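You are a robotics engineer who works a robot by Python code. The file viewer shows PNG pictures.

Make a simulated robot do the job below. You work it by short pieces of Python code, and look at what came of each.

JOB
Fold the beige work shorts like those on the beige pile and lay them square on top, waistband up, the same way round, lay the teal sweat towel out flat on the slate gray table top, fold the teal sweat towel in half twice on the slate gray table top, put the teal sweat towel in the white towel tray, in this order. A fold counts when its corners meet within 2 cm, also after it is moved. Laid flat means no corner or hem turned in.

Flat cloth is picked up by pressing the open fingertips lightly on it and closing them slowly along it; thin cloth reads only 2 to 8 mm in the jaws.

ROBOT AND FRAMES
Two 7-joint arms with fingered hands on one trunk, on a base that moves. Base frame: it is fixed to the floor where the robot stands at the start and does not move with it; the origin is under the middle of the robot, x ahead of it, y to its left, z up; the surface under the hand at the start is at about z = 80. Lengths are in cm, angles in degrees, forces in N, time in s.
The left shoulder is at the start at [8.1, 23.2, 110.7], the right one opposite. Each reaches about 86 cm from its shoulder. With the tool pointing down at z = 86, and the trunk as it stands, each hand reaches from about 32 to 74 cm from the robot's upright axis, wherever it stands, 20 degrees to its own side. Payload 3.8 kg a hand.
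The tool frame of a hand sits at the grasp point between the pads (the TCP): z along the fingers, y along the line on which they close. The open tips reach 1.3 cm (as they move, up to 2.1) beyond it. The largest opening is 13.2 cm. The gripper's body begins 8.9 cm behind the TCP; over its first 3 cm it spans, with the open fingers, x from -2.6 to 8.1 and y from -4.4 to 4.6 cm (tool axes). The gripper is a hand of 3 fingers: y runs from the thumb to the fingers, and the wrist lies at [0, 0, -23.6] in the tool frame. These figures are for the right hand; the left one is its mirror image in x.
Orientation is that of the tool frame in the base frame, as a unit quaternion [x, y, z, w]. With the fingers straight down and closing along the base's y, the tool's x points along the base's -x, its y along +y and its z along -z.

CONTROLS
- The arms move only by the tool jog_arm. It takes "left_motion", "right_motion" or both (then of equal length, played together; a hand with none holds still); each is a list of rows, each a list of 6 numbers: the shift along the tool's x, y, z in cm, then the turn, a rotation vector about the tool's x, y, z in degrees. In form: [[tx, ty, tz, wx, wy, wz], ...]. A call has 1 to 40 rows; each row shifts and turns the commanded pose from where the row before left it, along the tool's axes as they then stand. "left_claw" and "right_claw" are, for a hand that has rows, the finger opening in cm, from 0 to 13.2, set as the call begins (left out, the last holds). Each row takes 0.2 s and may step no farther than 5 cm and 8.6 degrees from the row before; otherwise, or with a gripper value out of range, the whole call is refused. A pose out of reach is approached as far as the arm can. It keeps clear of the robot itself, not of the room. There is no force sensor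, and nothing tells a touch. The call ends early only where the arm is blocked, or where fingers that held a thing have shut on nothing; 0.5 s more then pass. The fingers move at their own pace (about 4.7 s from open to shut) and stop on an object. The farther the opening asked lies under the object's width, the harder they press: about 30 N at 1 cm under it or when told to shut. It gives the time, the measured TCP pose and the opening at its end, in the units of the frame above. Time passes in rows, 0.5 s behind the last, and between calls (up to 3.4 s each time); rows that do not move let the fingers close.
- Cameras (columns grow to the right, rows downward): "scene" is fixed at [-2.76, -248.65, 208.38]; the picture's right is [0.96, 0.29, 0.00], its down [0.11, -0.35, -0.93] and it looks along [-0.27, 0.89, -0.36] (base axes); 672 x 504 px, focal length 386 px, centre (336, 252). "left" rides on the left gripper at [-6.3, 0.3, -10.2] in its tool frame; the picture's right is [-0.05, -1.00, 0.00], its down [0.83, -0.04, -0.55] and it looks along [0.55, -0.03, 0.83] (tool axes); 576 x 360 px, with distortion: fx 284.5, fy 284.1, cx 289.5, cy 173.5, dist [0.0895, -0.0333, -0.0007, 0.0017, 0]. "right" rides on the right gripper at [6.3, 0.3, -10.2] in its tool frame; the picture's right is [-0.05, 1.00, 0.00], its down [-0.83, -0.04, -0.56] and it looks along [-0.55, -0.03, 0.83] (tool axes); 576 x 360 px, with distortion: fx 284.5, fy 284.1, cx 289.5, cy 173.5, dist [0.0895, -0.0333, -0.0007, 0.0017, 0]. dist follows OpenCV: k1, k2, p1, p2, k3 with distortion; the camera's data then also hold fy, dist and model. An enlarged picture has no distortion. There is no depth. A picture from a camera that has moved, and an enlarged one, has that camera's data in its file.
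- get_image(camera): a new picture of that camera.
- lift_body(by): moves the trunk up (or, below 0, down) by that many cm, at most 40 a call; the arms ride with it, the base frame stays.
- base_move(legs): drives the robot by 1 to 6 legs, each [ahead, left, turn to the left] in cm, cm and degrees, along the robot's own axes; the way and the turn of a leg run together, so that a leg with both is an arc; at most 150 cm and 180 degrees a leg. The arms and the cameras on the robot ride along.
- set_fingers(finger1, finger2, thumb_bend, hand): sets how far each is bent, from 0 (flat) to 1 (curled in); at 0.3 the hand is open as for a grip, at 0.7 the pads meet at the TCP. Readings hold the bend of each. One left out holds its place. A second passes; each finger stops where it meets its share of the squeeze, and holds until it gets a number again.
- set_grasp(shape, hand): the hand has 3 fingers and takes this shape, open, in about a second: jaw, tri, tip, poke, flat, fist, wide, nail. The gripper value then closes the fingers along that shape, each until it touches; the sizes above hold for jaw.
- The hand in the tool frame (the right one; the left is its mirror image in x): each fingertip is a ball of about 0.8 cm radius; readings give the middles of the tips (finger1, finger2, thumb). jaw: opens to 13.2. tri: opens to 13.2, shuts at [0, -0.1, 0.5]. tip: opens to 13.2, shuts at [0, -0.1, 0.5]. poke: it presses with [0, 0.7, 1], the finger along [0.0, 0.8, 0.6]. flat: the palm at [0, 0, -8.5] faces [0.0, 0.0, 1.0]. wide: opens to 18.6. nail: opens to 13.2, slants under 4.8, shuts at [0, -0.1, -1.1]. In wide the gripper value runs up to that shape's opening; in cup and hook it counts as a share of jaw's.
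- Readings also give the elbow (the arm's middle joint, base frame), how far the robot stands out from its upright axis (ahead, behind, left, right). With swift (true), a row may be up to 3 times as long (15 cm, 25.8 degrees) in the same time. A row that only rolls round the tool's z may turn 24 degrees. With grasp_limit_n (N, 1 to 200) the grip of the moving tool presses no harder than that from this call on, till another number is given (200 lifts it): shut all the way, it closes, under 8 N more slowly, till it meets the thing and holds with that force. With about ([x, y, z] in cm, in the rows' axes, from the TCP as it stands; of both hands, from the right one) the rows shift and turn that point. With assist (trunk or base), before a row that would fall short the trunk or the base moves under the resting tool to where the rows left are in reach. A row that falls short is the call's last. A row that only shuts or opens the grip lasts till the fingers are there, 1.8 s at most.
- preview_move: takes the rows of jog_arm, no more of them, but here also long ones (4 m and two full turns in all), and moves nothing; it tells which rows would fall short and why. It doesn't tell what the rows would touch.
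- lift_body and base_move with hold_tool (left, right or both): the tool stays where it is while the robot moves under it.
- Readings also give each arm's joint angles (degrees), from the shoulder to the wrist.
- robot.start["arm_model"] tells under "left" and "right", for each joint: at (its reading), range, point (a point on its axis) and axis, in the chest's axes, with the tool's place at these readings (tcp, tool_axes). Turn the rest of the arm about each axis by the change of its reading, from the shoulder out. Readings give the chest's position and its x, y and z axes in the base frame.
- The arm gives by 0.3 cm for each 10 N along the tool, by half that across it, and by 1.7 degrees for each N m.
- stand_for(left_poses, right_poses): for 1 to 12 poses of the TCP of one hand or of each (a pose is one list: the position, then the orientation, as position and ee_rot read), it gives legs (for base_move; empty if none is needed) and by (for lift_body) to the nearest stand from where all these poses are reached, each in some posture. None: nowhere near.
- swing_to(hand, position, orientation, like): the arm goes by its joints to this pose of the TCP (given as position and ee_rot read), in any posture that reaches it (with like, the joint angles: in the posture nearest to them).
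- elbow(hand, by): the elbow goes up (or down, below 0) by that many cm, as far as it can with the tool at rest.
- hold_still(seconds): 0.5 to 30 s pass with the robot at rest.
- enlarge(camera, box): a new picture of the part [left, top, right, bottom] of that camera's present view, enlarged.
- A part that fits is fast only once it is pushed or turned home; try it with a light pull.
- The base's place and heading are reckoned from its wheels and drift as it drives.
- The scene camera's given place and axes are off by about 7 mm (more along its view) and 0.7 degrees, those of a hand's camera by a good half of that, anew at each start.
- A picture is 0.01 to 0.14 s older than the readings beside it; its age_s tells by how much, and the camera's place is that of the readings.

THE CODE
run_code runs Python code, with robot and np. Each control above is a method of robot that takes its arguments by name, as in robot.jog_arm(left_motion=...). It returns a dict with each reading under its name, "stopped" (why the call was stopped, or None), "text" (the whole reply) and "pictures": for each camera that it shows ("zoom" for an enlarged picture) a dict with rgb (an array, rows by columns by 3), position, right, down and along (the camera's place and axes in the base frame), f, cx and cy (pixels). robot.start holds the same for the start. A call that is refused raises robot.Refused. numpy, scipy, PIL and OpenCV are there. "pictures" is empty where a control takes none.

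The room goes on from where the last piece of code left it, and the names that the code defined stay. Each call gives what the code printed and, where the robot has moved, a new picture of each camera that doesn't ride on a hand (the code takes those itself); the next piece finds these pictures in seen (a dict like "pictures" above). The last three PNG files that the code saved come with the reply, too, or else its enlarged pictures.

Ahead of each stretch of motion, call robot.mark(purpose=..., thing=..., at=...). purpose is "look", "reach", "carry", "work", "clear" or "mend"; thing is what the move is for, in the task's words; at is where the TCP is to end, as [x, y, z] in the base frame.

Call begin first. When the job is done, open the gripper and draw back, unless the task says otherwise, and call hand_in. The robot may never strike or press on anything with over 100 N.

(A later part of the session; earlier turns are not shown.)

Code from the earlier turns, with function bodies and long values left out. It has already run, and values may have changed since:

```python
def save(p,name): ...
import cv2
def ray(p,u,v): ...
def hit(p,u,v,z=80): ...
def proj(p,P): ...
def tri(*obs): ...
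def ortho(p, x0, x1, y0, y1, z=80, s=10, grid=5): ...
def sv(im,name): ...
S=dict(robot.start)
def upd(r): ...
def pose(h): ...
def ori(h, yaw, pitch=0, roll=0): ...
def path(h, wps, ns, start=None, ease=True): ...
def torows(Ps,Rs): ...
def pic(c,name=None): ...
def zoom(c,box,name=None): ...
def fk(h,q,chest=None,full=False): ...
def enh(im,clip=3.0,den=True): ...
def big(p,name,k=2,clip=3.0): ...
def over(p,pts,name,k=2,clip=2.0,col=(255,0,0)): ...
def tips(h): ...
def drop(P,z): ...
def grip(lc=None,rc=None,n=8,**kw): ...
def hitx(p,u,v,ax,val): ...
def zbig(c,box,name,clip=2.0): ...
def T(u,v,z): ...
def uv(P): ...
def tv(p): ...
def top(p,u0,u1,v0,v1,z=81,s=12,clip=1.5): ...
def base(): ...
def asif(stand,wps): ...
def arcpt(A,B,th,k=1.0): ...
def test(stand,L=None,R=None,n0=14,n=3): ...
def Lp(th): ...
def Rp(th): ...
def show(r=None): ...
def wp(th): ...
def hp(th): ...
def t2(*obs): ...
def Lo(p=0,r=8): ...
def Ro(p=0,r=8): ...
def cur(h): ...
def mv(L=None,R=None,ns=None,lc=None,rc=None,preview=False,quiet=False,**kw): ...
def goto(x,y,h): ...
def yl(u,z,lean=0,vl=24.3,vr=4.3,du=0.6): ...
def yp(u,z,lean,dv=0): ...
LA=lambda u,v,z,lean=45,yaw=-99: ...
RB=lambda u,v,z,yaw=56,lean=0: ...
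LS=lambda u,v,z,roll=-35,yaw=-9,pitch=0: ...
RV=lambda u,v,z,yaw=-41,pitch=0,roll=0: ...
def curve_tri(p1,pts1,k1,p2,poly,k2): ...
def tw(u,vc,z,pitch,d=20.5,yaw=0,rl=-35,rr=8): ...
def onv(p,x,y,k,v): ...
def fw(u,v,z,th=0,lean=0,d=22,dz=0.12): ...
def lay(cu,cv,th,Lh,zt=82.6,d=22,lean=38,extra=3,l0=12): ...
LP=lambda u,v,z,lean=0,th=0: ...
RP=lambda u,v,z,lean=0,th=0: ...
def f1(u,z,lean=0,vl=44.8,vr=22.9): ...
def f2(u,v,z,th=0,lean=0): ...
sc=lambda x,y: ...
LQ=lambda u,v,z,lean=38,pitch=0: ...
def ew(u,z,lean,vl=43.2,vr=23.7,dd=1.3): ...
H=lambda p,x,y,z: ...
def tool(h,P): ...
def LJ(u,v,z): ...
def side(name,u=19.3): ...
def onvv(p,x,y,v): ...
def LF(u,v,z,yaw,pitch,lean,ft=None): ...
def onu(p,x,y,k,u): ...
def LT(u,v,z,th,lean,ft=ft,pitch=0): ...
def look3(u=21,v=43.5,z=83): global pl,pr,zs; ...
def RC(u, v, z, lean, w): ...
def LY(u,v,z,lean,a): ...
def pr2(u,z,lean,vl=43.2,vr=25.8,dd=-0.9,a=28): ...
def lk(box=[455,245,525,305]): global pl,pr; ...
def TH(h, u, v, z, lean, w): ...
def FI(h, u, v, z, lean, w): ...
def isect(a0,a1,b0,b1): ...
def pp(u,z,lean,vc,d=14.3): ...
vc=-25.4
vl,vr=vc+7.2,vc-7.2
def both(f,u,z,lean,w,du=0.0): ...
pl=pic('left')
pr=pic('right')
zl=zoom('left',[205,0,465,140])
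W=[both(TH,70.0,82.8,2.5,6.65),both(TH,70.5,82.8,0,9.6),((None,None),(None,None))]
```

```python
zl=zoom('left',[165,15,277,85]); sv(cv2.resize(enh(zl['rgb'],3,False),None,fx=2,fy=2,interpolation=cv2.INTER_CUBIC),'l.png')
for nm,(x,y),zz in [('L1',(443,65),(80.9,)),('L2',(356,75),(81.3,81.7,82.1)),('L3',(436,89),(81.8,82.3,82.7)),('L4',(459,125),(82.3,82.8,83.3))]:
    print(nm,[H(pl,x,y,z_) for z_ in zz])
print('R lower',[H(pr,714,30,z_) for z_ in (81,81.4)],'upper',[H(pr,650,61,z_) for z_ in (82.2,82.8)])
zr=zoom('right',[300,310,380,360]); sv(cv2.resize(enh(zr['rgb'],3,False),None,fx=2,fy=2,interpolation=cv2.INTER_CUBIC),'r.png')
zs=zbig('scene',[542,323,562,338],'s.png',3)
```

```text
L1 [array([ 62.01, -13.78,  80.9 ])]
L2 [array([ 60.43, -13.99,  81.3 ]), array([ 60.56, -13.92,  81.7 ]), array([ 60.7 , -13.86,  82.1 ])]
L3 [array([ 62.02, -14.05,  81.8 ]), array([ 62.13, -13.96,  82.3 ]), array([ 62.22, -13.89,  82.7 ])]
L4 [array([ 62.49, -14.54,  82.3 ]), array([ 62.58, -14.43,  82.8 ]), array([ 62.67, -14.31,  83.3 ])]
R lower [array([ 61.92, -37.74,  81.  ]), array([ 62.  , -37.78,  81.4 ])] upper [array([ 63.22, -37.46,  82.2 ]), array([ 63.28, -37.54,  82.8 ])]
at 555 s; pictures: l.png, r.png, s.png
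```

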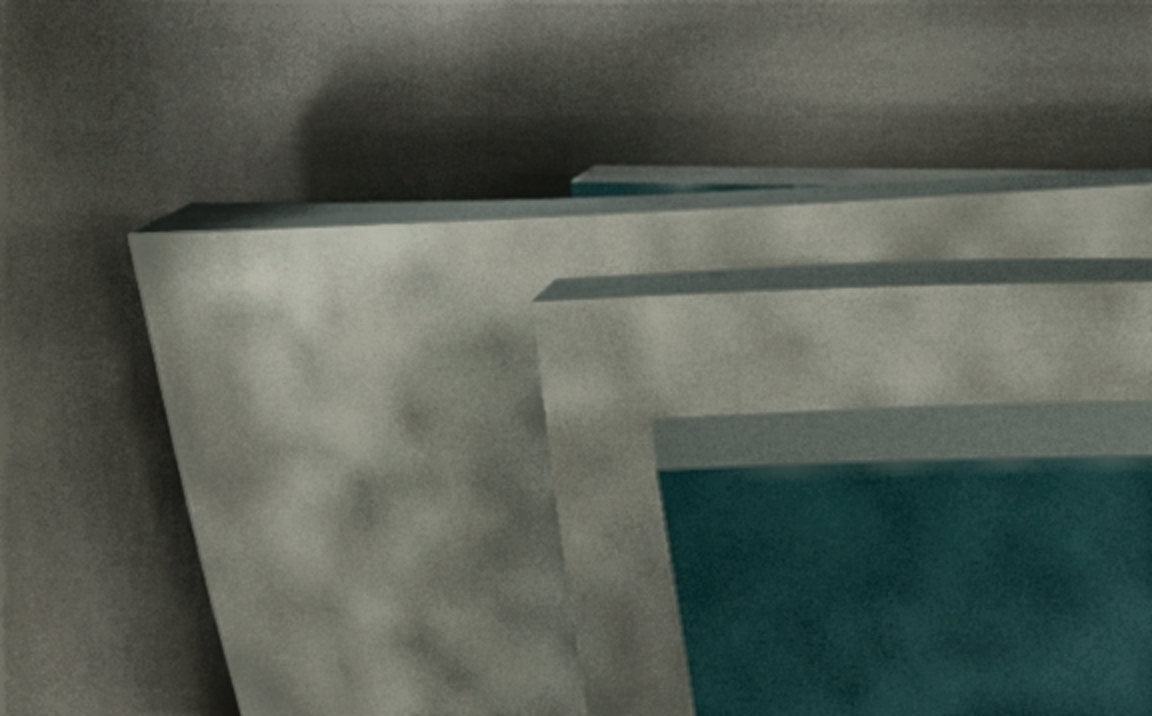

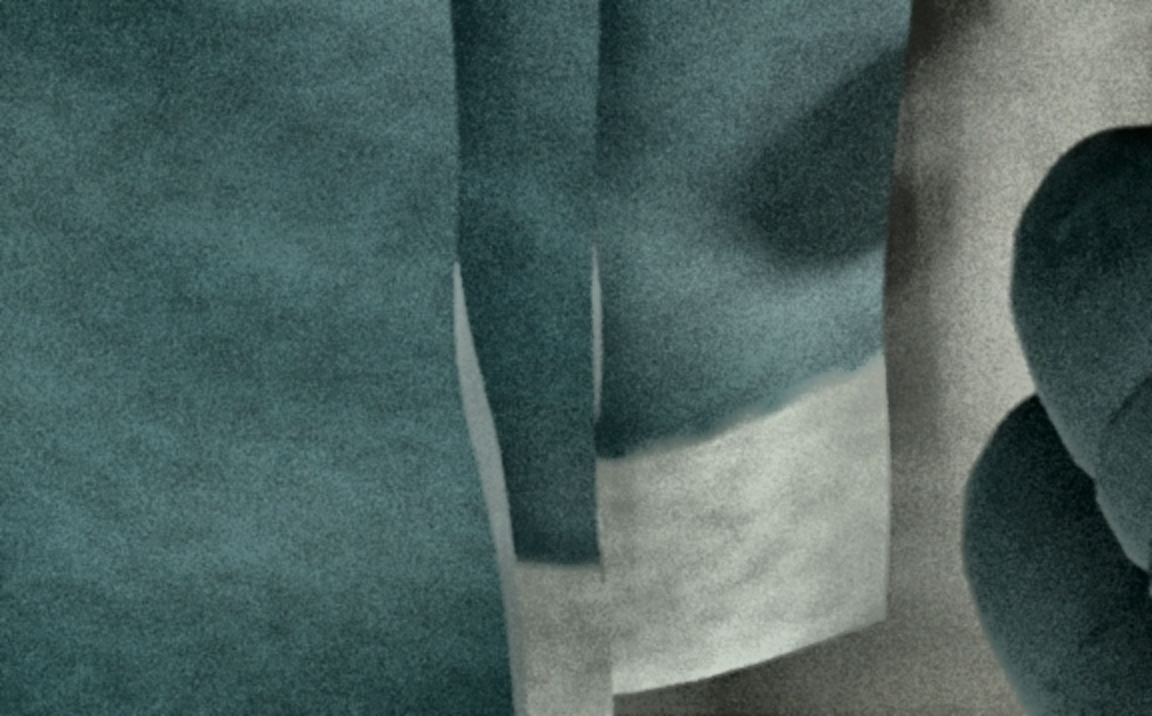

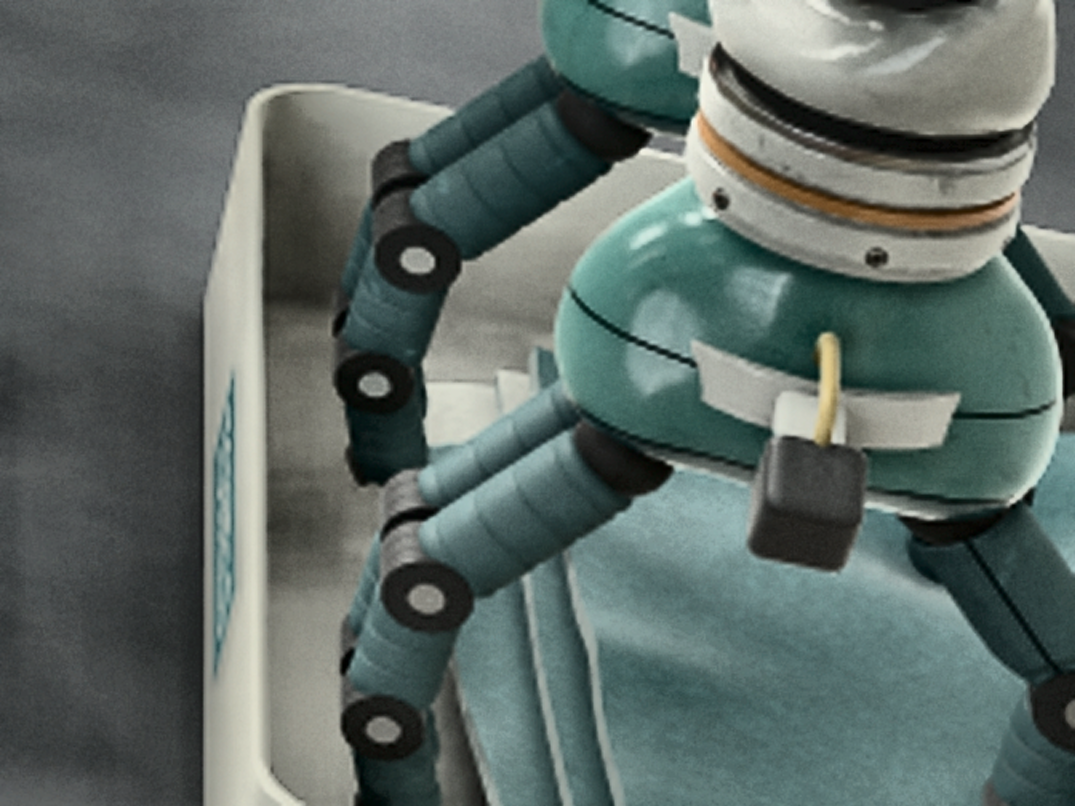

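```python
print('L: L2',[H(pl,x-14,y,81.35) for x,y in [(396,240),(412,330),(436,470)]],'L3',[H(pl,x-14,y,81.9) for x,y in [(458,250),(472,340),(484,470)]],'L4',[H(pl,x-14,y,82.4) for x,y in [(477,250),(495,340),(510,470)]])
print('R: L2',[H(pr,x,y,81.35) for x,y in [(721,200),(727,300),(731,450)]],'L3',[H(pr,x,y,81.9) for x,y in [(667,230),(671,310),(680,470)]],'L4',[H(pr,x,y,82.4) for x,y in [(641,230),(641,330),(649,470)]])
print(proj(pl,tips('left'))*2, proj(pr,tips('right'))*2)
```

```text
L: L2 [array([ 60.4 , -17.31,  81.35]), array([ 60.43, -19.69,  81.35]), array([ 60.51, -24.59,  81.35])] L3 [array([ 61.88, -17.23,  81.9 ]), array([ 62.01, -19.57,  81.9 ]), array([ 62.03, -23.97,  81.9 ])] L4 [array([ 62.39, -16.98,  82.4 ]), array([ 62.65, -19.22,  82.4 ]), array([ 62.84, -23.43,  82.4 ])]
R: L2 [array([ 61.56, -34.59,  81.35]), array([ 61.2 , -32.1 ,  81.35]), array([ 60.66, -27.13,  81.35])] L3 [array([ 62.77, -34.2 ,  81.9 ]), array([ 62.61, -32.22,  81.9 ]), array([ 62.18, -26.95,  81.9 ])] L4 [array([ 63.36, -34.44,  82.4 ]), array([ 63.34, -32.01,  82.4 ]), array([ 63.11, -27.5 ,  82.4 ])]
[[305.75 252.13]
 [323.32 350.97]
 [842.66 326.53]] [[852.61 253.29]
 [833.21 349.04]
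 [316.68 332.27]]
at 555 s; pictures: none, as the robot has not moved
```

```python
robot.mark(purpose='mend',thing='teal sweat towel',at=list(TH('left',70.5,vl,82.8,5.2,8.2)[0]))
mv(L=[TH('left',70.5,vl,82.8,0.5,8.2),TH('left',70.5,vl,82.8,1.5,8.2),TH('left',70.5,vl,82.8,5.2,8.2)],R=[TH('right',70.5,vr,82.95,0.5,8.2),TH('right',70.5,vr,82.95,1.5,7.2),TH('right',70.5,vr,82.95,6.0,7.2)],ns=[3,2,3],lc=8.2,rc=7.2)
print([np.round(uv(t),2) for t in tips('left')],[np.round(uv(t),2) for t in tips('right')])
lk([535,315,595,360])
def corners(pts):
    for nm,(x,y),zz in zip(('L1','L2','L3','L4'),pts,(80.9,81.7,82.3,82.9)): print(nm,H(pl,x,y,zz))
```

```text
left uvz [ 65.42 -18.22  82.92] y [-1.    0.01 -0.1 ] z [ 0.1 -0.  -1. ] w 8.13 j [114.5, 23.1, -84.0, 42.6, -86.7, 79.6, 43.6]
right uvz [ 65.84 -32.65  82.97] y [-0.99  0.   -0.1 ] z [ 0.1   0.   -0.99] w 5.15 j [119.9, 40.8, -103.8, 58.9, 108.8, -68.2, -139.7]
t 557.2 stopped None base [-4.13, -19.08, -8.8]
[array([ 60.63, -16.9 ,  81.94]), array([ 60.56, -19.39,  81.95]), array([ 70.38, -18.34,  83.04])] [array([ 62.8 , -33.89,  82.09]), array([ 62.63, -31.46,  82.12]), array([ 69.35, -32.63,  83.03])]
at 557 s; pictures: scene, l.png, r.png, s.png
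```

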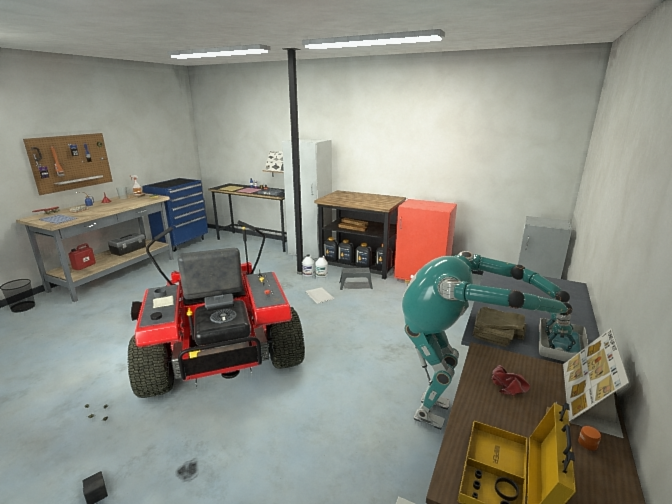

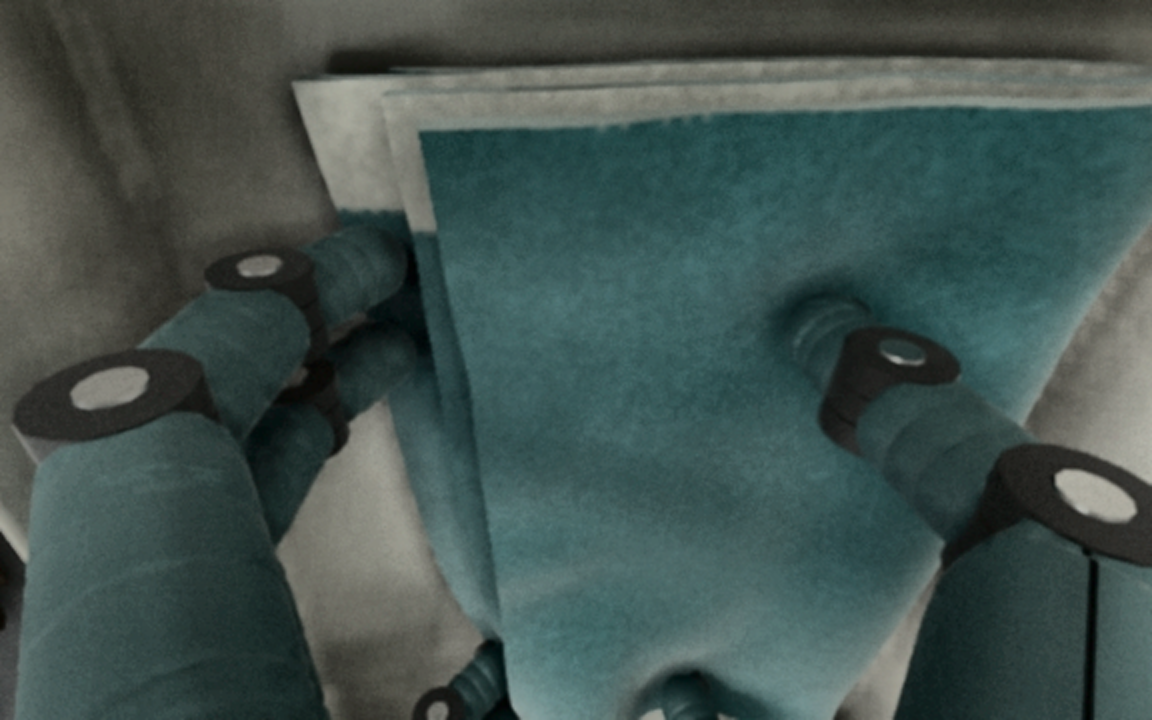

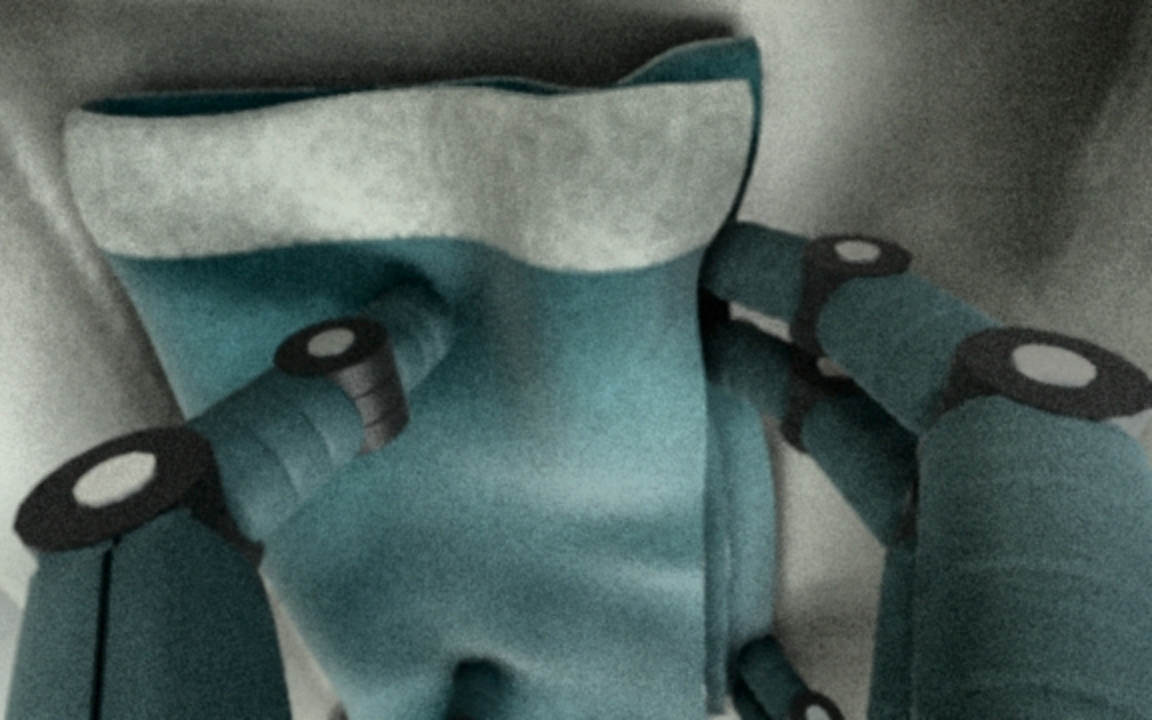

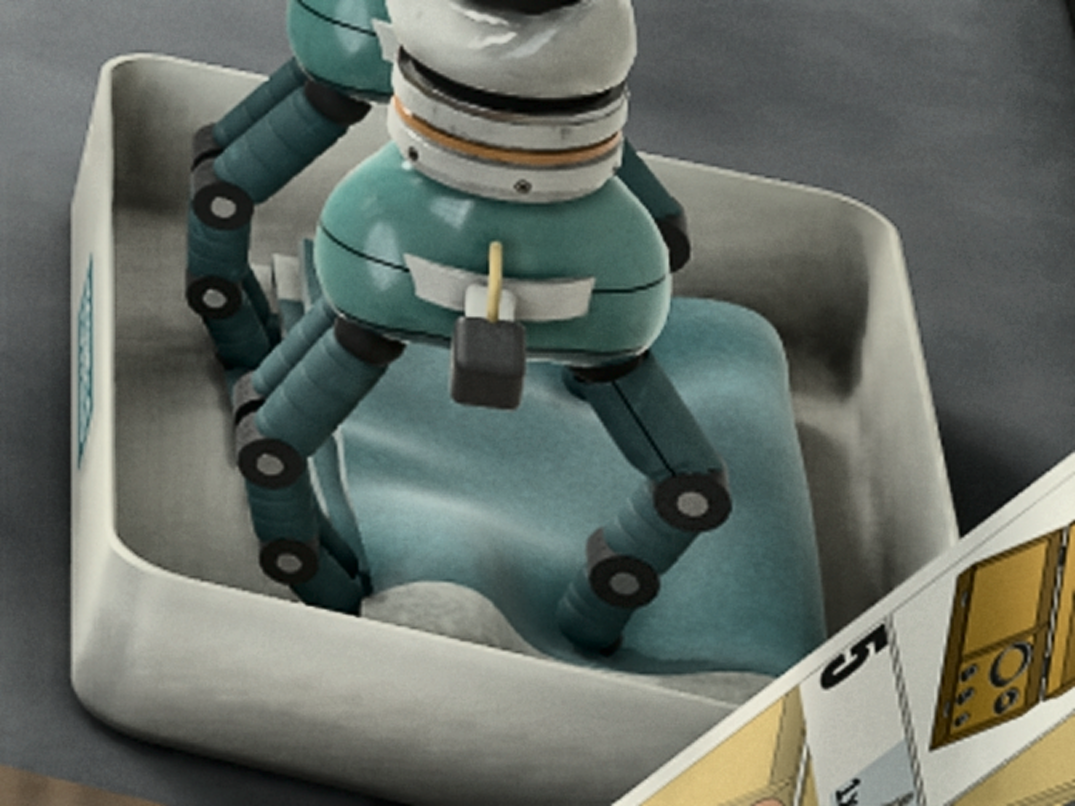

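```python
robot.mark(purpose='mend',thing='teal sweat towel',at=list(TH('right',69.45,vr,82.95,6,7.3)[0]))
mv(R=[TH('right',69.45,vr,82.95,6.0,7.3),(None,None)],ns=[4,1],rc=7.3)
print([np.round(uv(t),2) for t in tips('left')],[np.round(uv(t),2) for t in tips('right')], S['left_bend'],S['right_bend'],S['left_fingertips'])
lk([535,315,595,360])
```

```text
left uvz [ 65.41 -18.21  82.91] y [-1.    0.01 -0.09] z [ 0.09 -0.   -1.  ] w 8.19 j [114.5, 23.1, -84.0, 42.5, -86.6, 79.6, 43.6]
right uvz [ 64.85 -32.63  82.97] y [-0.99  0.   -0.1 ] z [ 0.1   0.   -0.99] w 6.4 j [120.4, 42.7, -104.0, 63.3, 107.9, -67.5, -137.1]
t 558.7 stopped None base [-4.13, -19.08, -8.8]
[array([ 60.57, -16.95,  82.  ]), array([ 60.55, -19.38,  81.94]), array([ 70.37, -18.33,  83.02])] [array([ 60.87, -33.87,  82.06]), array([ 60.9 , -31.37,  82.03]), array([ 68.9 , -32.72,  82.99])] [0.45, 0.45, 0.45] [0.5, 0.51, 0.51] [[-1.22, 4.91, 0.45], [1.21, 4.92, 0.5], [0.08, -4.95, 0.36]]
at 559 s; pictures: scene, l.png, r.png, s.png
```

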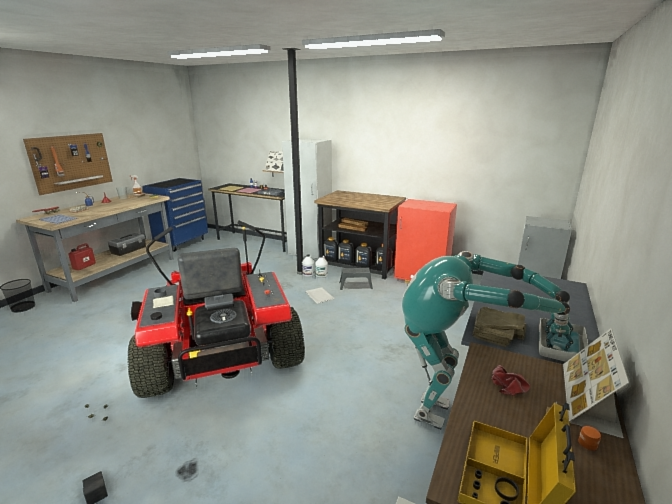

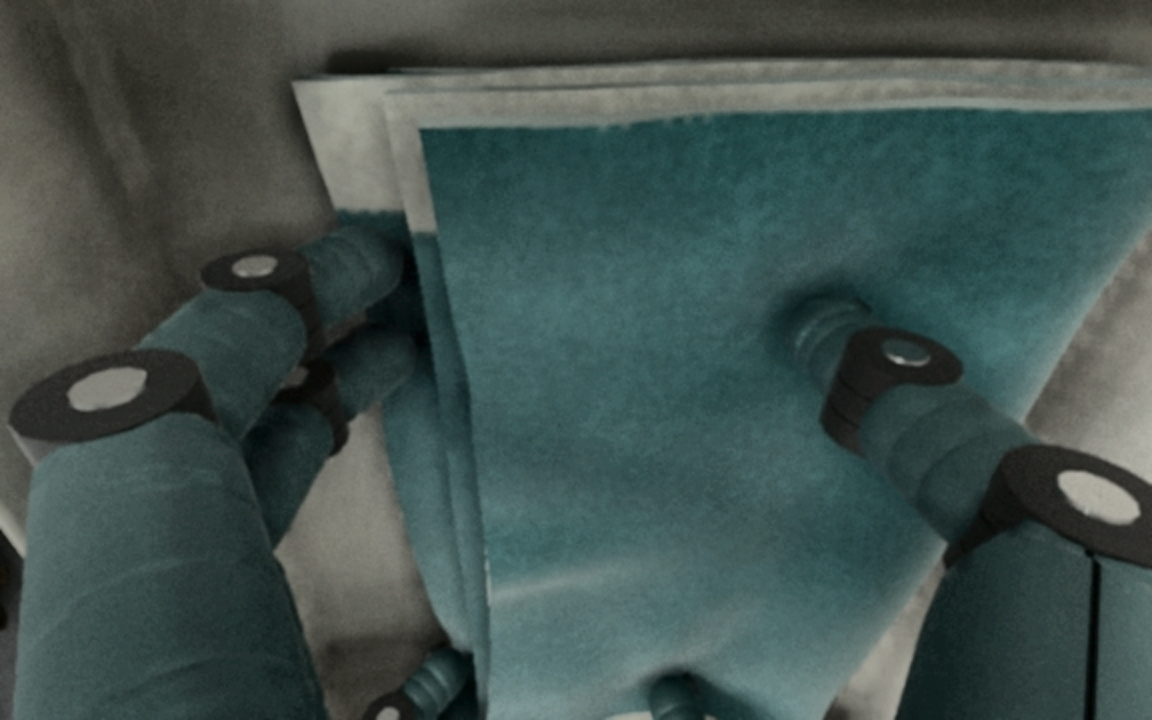

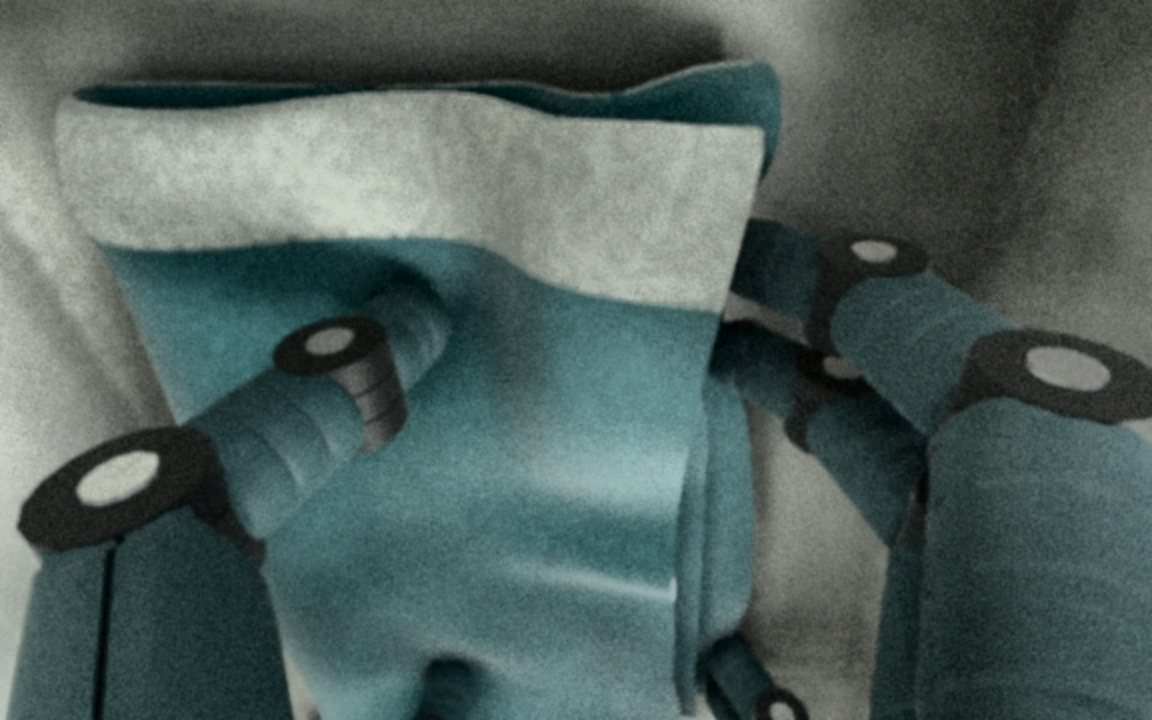

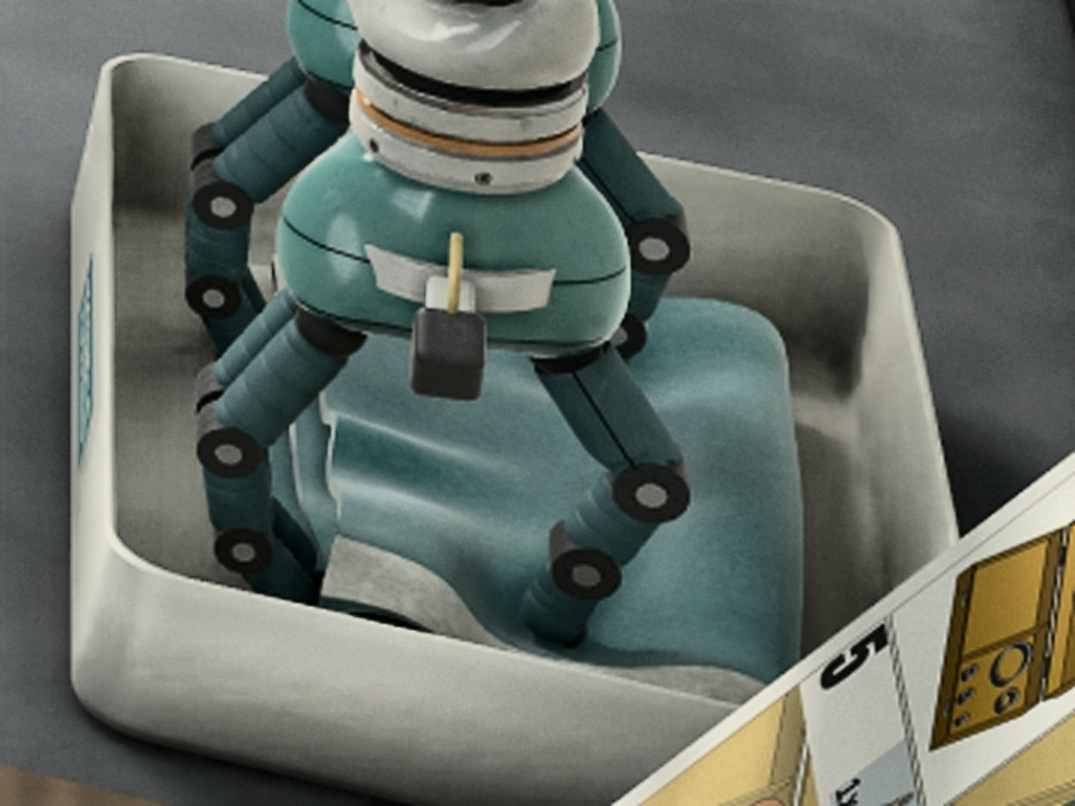

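```python
mv(R=[TH('right',69.5,vr,82.95,5.0,8.0),TH('right',70.0,vr,82.95,2.5,9.4),(None,None)],ns=[3,3,2],rc=9.4)
print([np.round(uv(t),2) for t in tips('left')],[np.round(uv(t),2) for t in tips('right')], S['left_bend'],S['right_bend'])
lk([535,315,595,360])
```

```text
left uvz [ 65.41 -18.21  82.94] y [-1.    0.01 -0.09] z [ 0.09 -0.   -1.  ] w 8.32 j [114.5, 23.0, -83.9, 42.5, -86.6, 79.6, 43.5]
right uvz [ 64.27 -32.66  83.18] y [-1.    0.   -0.05] z [ 0.05 -0.   -1.  ] w 9.31 j [119.9, 41.3, -102.9, 59.9, 110.1, -71.4, -139.7]
t 561.2 stopped None base [-4.13, -19.08, -8.8]
[array([ 60.57, -16.95,  82.03]), array([ 60.56, -19.35,  81.87]), array([ 70.37, -18.33,  83.05])] [array([ 58.95, -33.88,  82.44]), array([ 58.87, -31.47,  82.42]), array([ 69.84, -32.65,  83.01])] [0.45, 0.45, 0.45] [0.42, 0.42, 0.42]
at 561 s; pictures: scene, l.png, r.png, s.png
```

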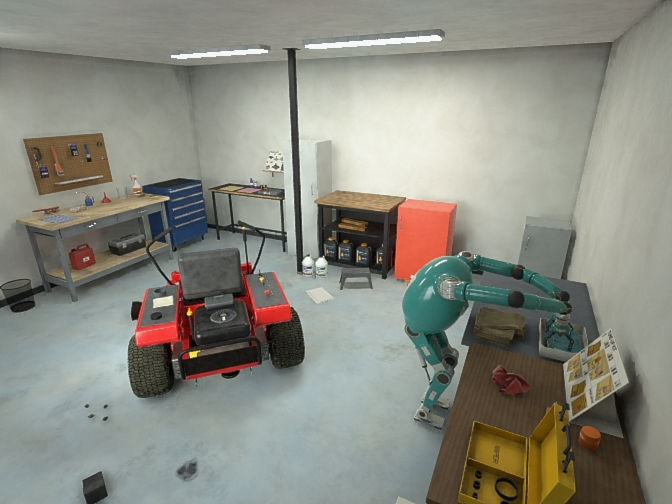

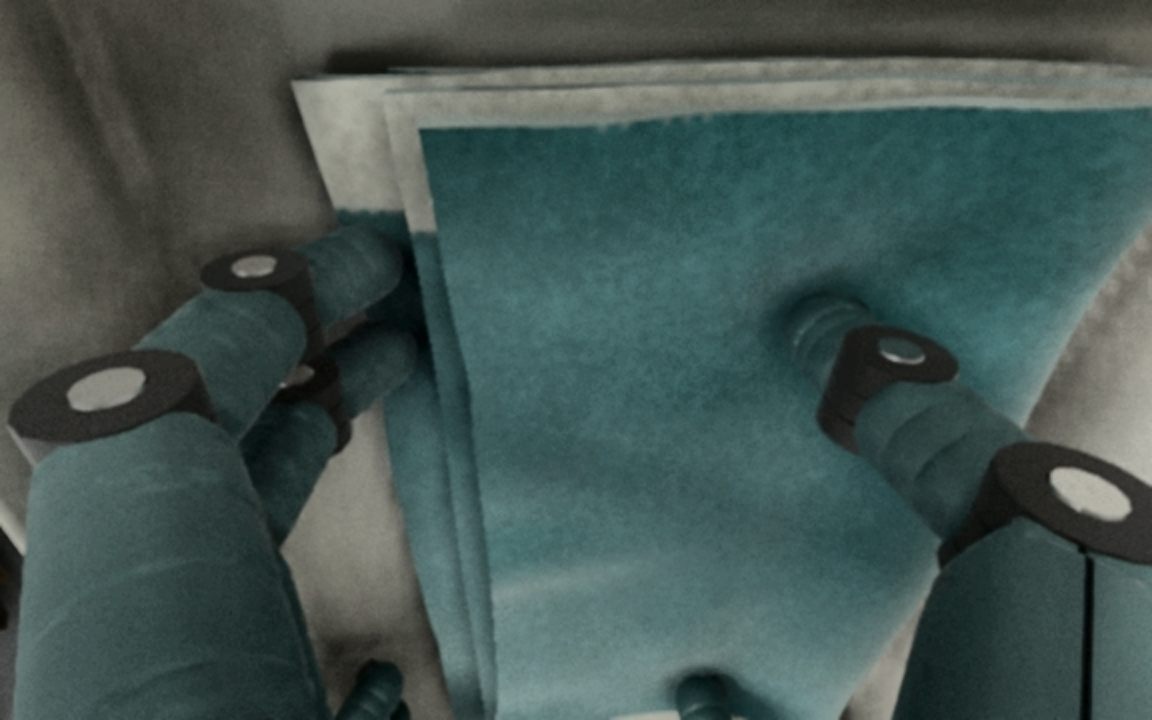

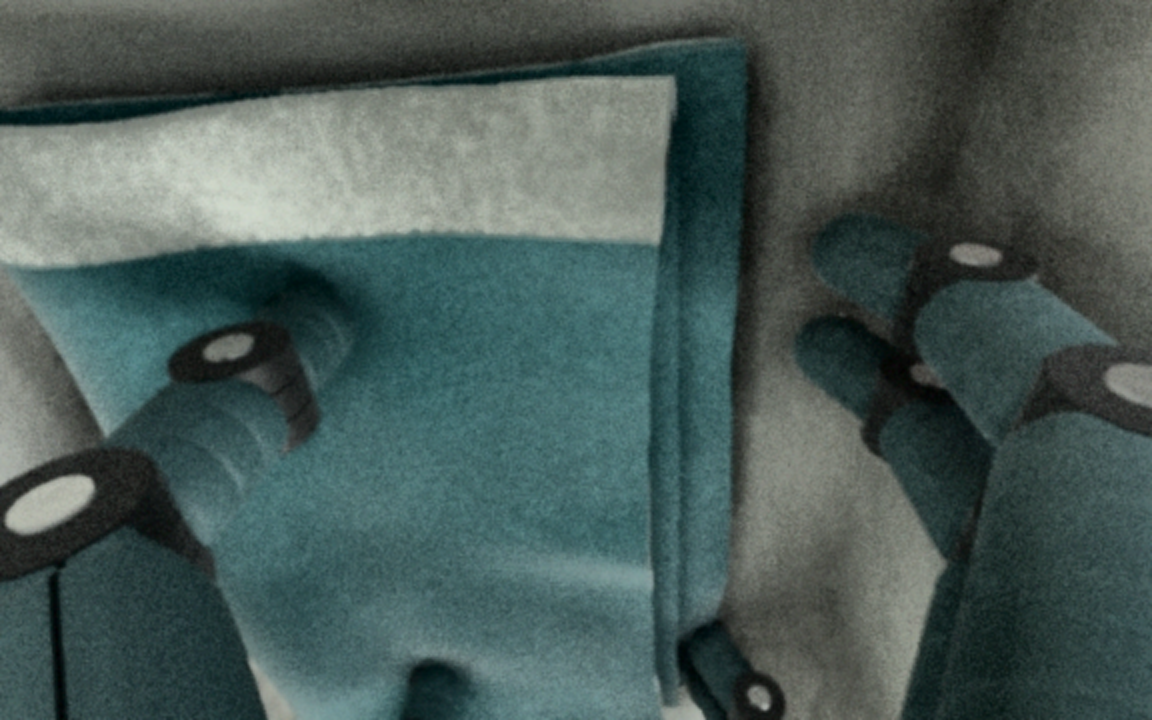

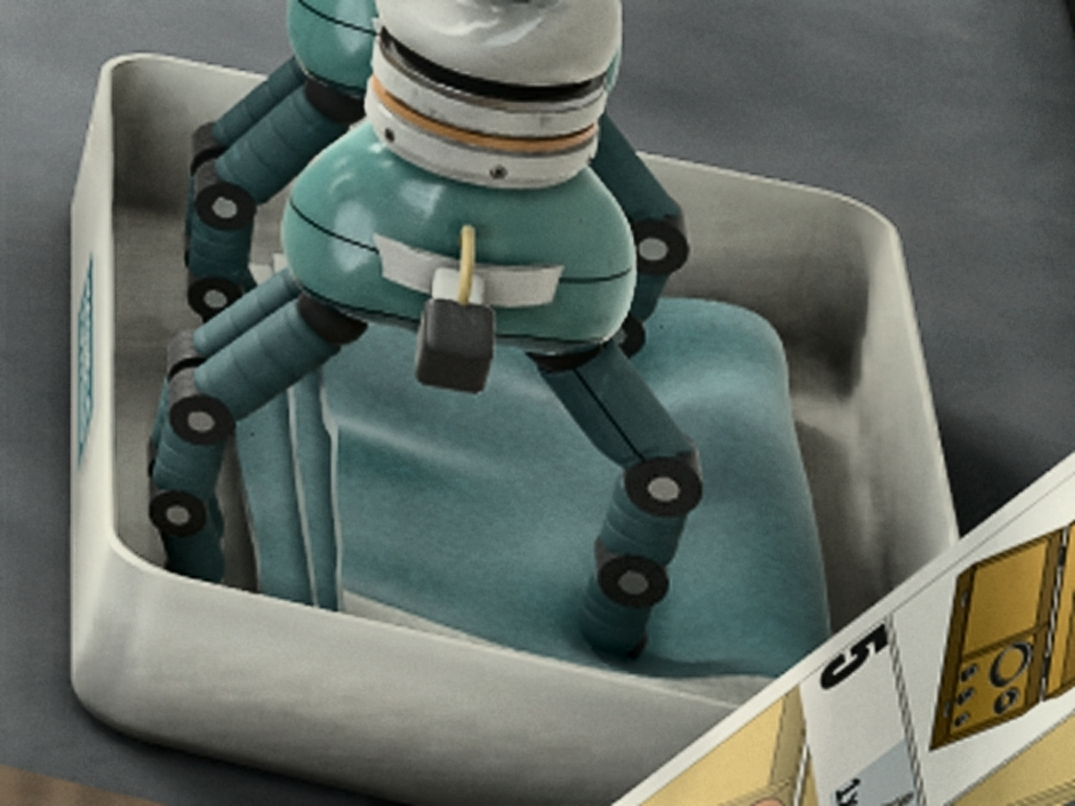

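```python
robot.mark(purpose='mend',thing='teal sweat towel',at=list(TH('left',73.2,vl,85.4,5,11.2)[0]))
mv(L=[TH('left',70.6,vl,85.0,4,8.3)],R=[TH('right',70.0,vr,85.0,3,9.4)],ns=[3],quiet=True)
mv(L=[TH('left',73.2,vl,85.4,5,11.2)],R=[TH('right',73.4,vr,85.4,5,11.2)],ns=[5],lc=11.2,rc=11.2)
print([np.round(uv(t),2) for t in tips('left')],[np.round(uv(t),2) for t in tips('right')])
lk([535,315,595,360])
```

```text
left uvz [ 66.73 -18.22  85.24] y [-1.    0.01 -0.09] z [ 0.09  0.   -1.  ] w 11.23 j [116.8, 18.9, -83.1, 31.8, -85.3, 82.7, 37.4]
right uvz [ 66.83 -32.59  85.26] y [-1.    0.   -0.09] z [ 0.09 -0.   -1.  ] w 11.01 j [121.0, 38.6, -102.7, 52.5, 111.0, -72.8, -143.7]
t 563.7 stopped None base [-4.13, -19.08, -8.8]
[array([ 60.46, -17.03,  84.07]), array([ 60.33, -19.38,  84.17]), array([ 73.27, -18.26,  85.32])] [array([ 60.55, -33.74,  84.17]), array([ 60.44, -31.4 ,  84.28]), array([ 73.35, -32.69,  85.49])]
at 564 s; pictures: scene, l.png, r.png, s.png
```

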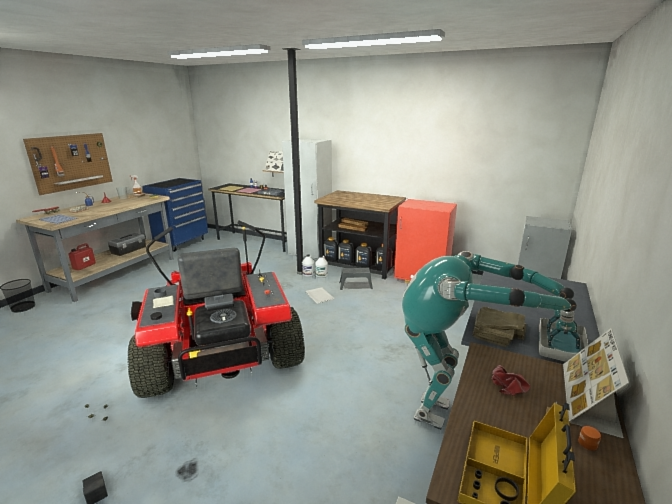

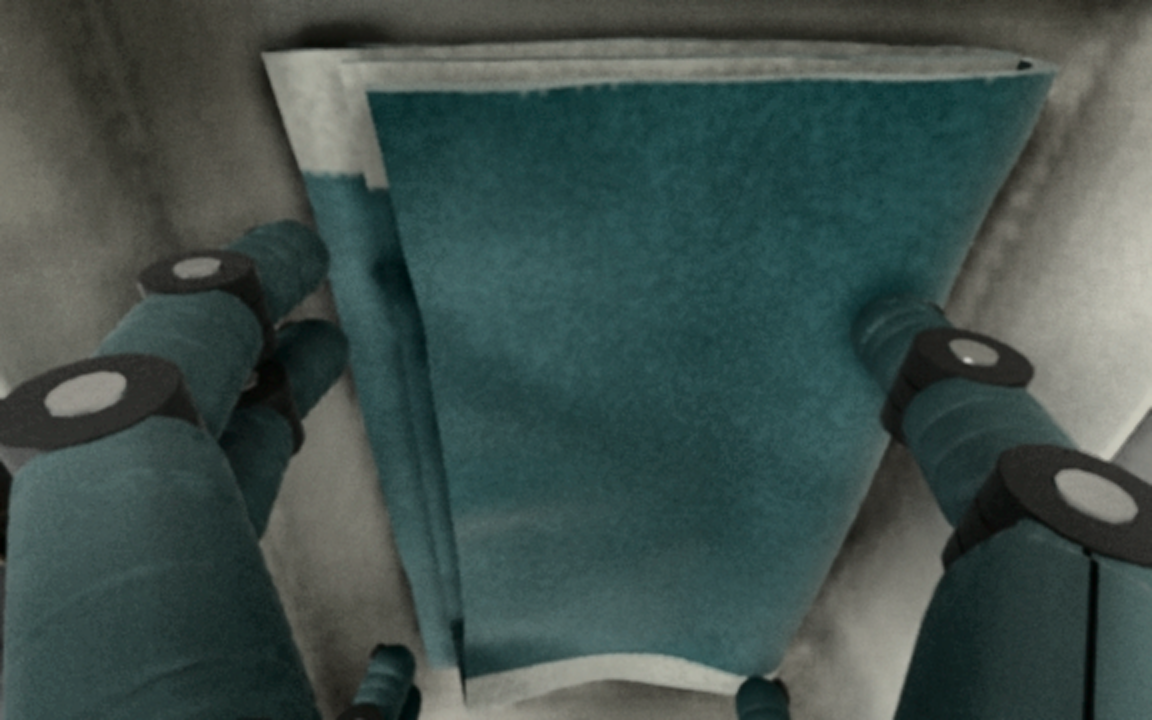

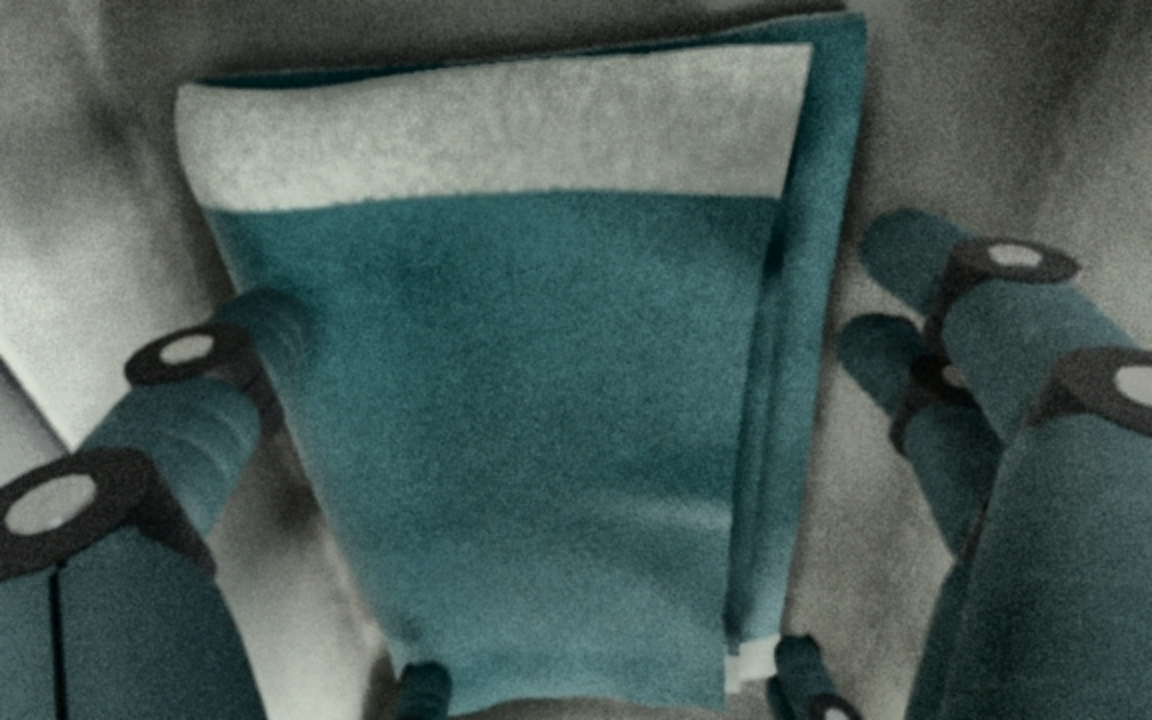

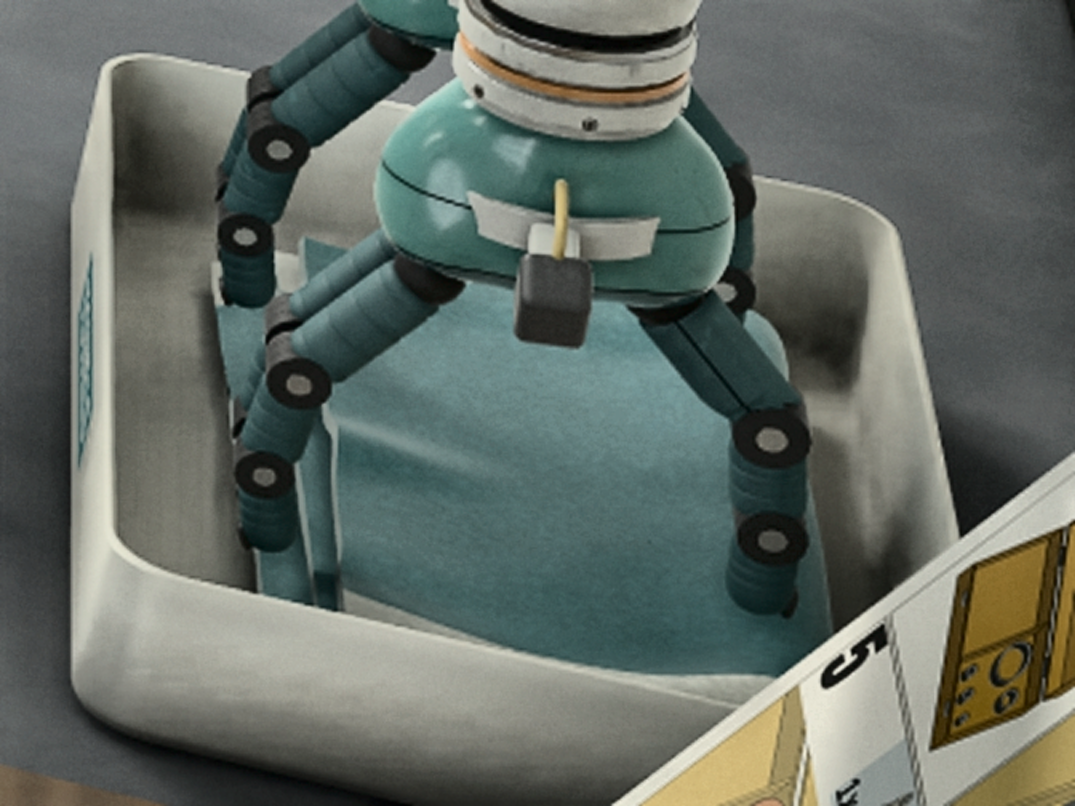

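```python
corners([(362,46),(263,54),(340,63),(367,93)]); print('roll',H(pr,862,14,81.2),H(pr,811,44,82.6))
robot.mark(purpose='mend',thing='teal sweat towel',at=list(TH('left',72.0,vl,83.6,5,11.2)[0]))
mv(L=[TH('left',73.1,vl,83.65,5,11.2),TH('left',71.9,vl,83.65,5,11.2)],R=[TH('right',73.3,vr,83.7,5,11.2),TH('right',72.2,vr,83.7,5,11.2)],ns=[4,4])
print([np.round(uv(t),2) for t in tips('left')],[np.round(uv(t),2) for t in tips('right')])
lk([535,315,595,360])
```

```text
L1 [ 62.24 -13.74  80.9 ]
L2 [ 60.48 -13.89  81.7 ]
L3 [ 62.09 -13.88  82.3 ]
L4 [ 62.65 -14.28  82.9 ]
roll [ 61.15 -37.63  81.2 ] [ 62.39 -37.34  82.6 ]
left uvz [ 65.37 -18.2   83.48] y [-1.    0.   -0.09] z [ 0.09  0.   -1.  ] w 11.23 j [115.0, 22.7, -83.8, 41.7, -86.3, 80.6, 43.2]
right uvz [ 65.62 -32.65  83.6 ] y [-1.    0.   -0.09] z [ 0.09 -0.   -1.  ] w 11.01 j [120.0, 40.7, -102.8, 58.2, 109.1, -70.4, -140.2]
t 566.0 stopped None base [-4.13, -19.08, -8.8]
[array([ 59.1 , -17.03,  82.31]), array([ 58.98, -19.38,  82.41]), array([ 71.91, -18.24,  83.56])] [array([ 59.33, -33.79,  82.51]), array([ 59.22, -31.45,  82.62]), array([ 72.13, -32.75,  83.83])]
at 566 s; pictures: scene, l.png, r.png, s.png
```

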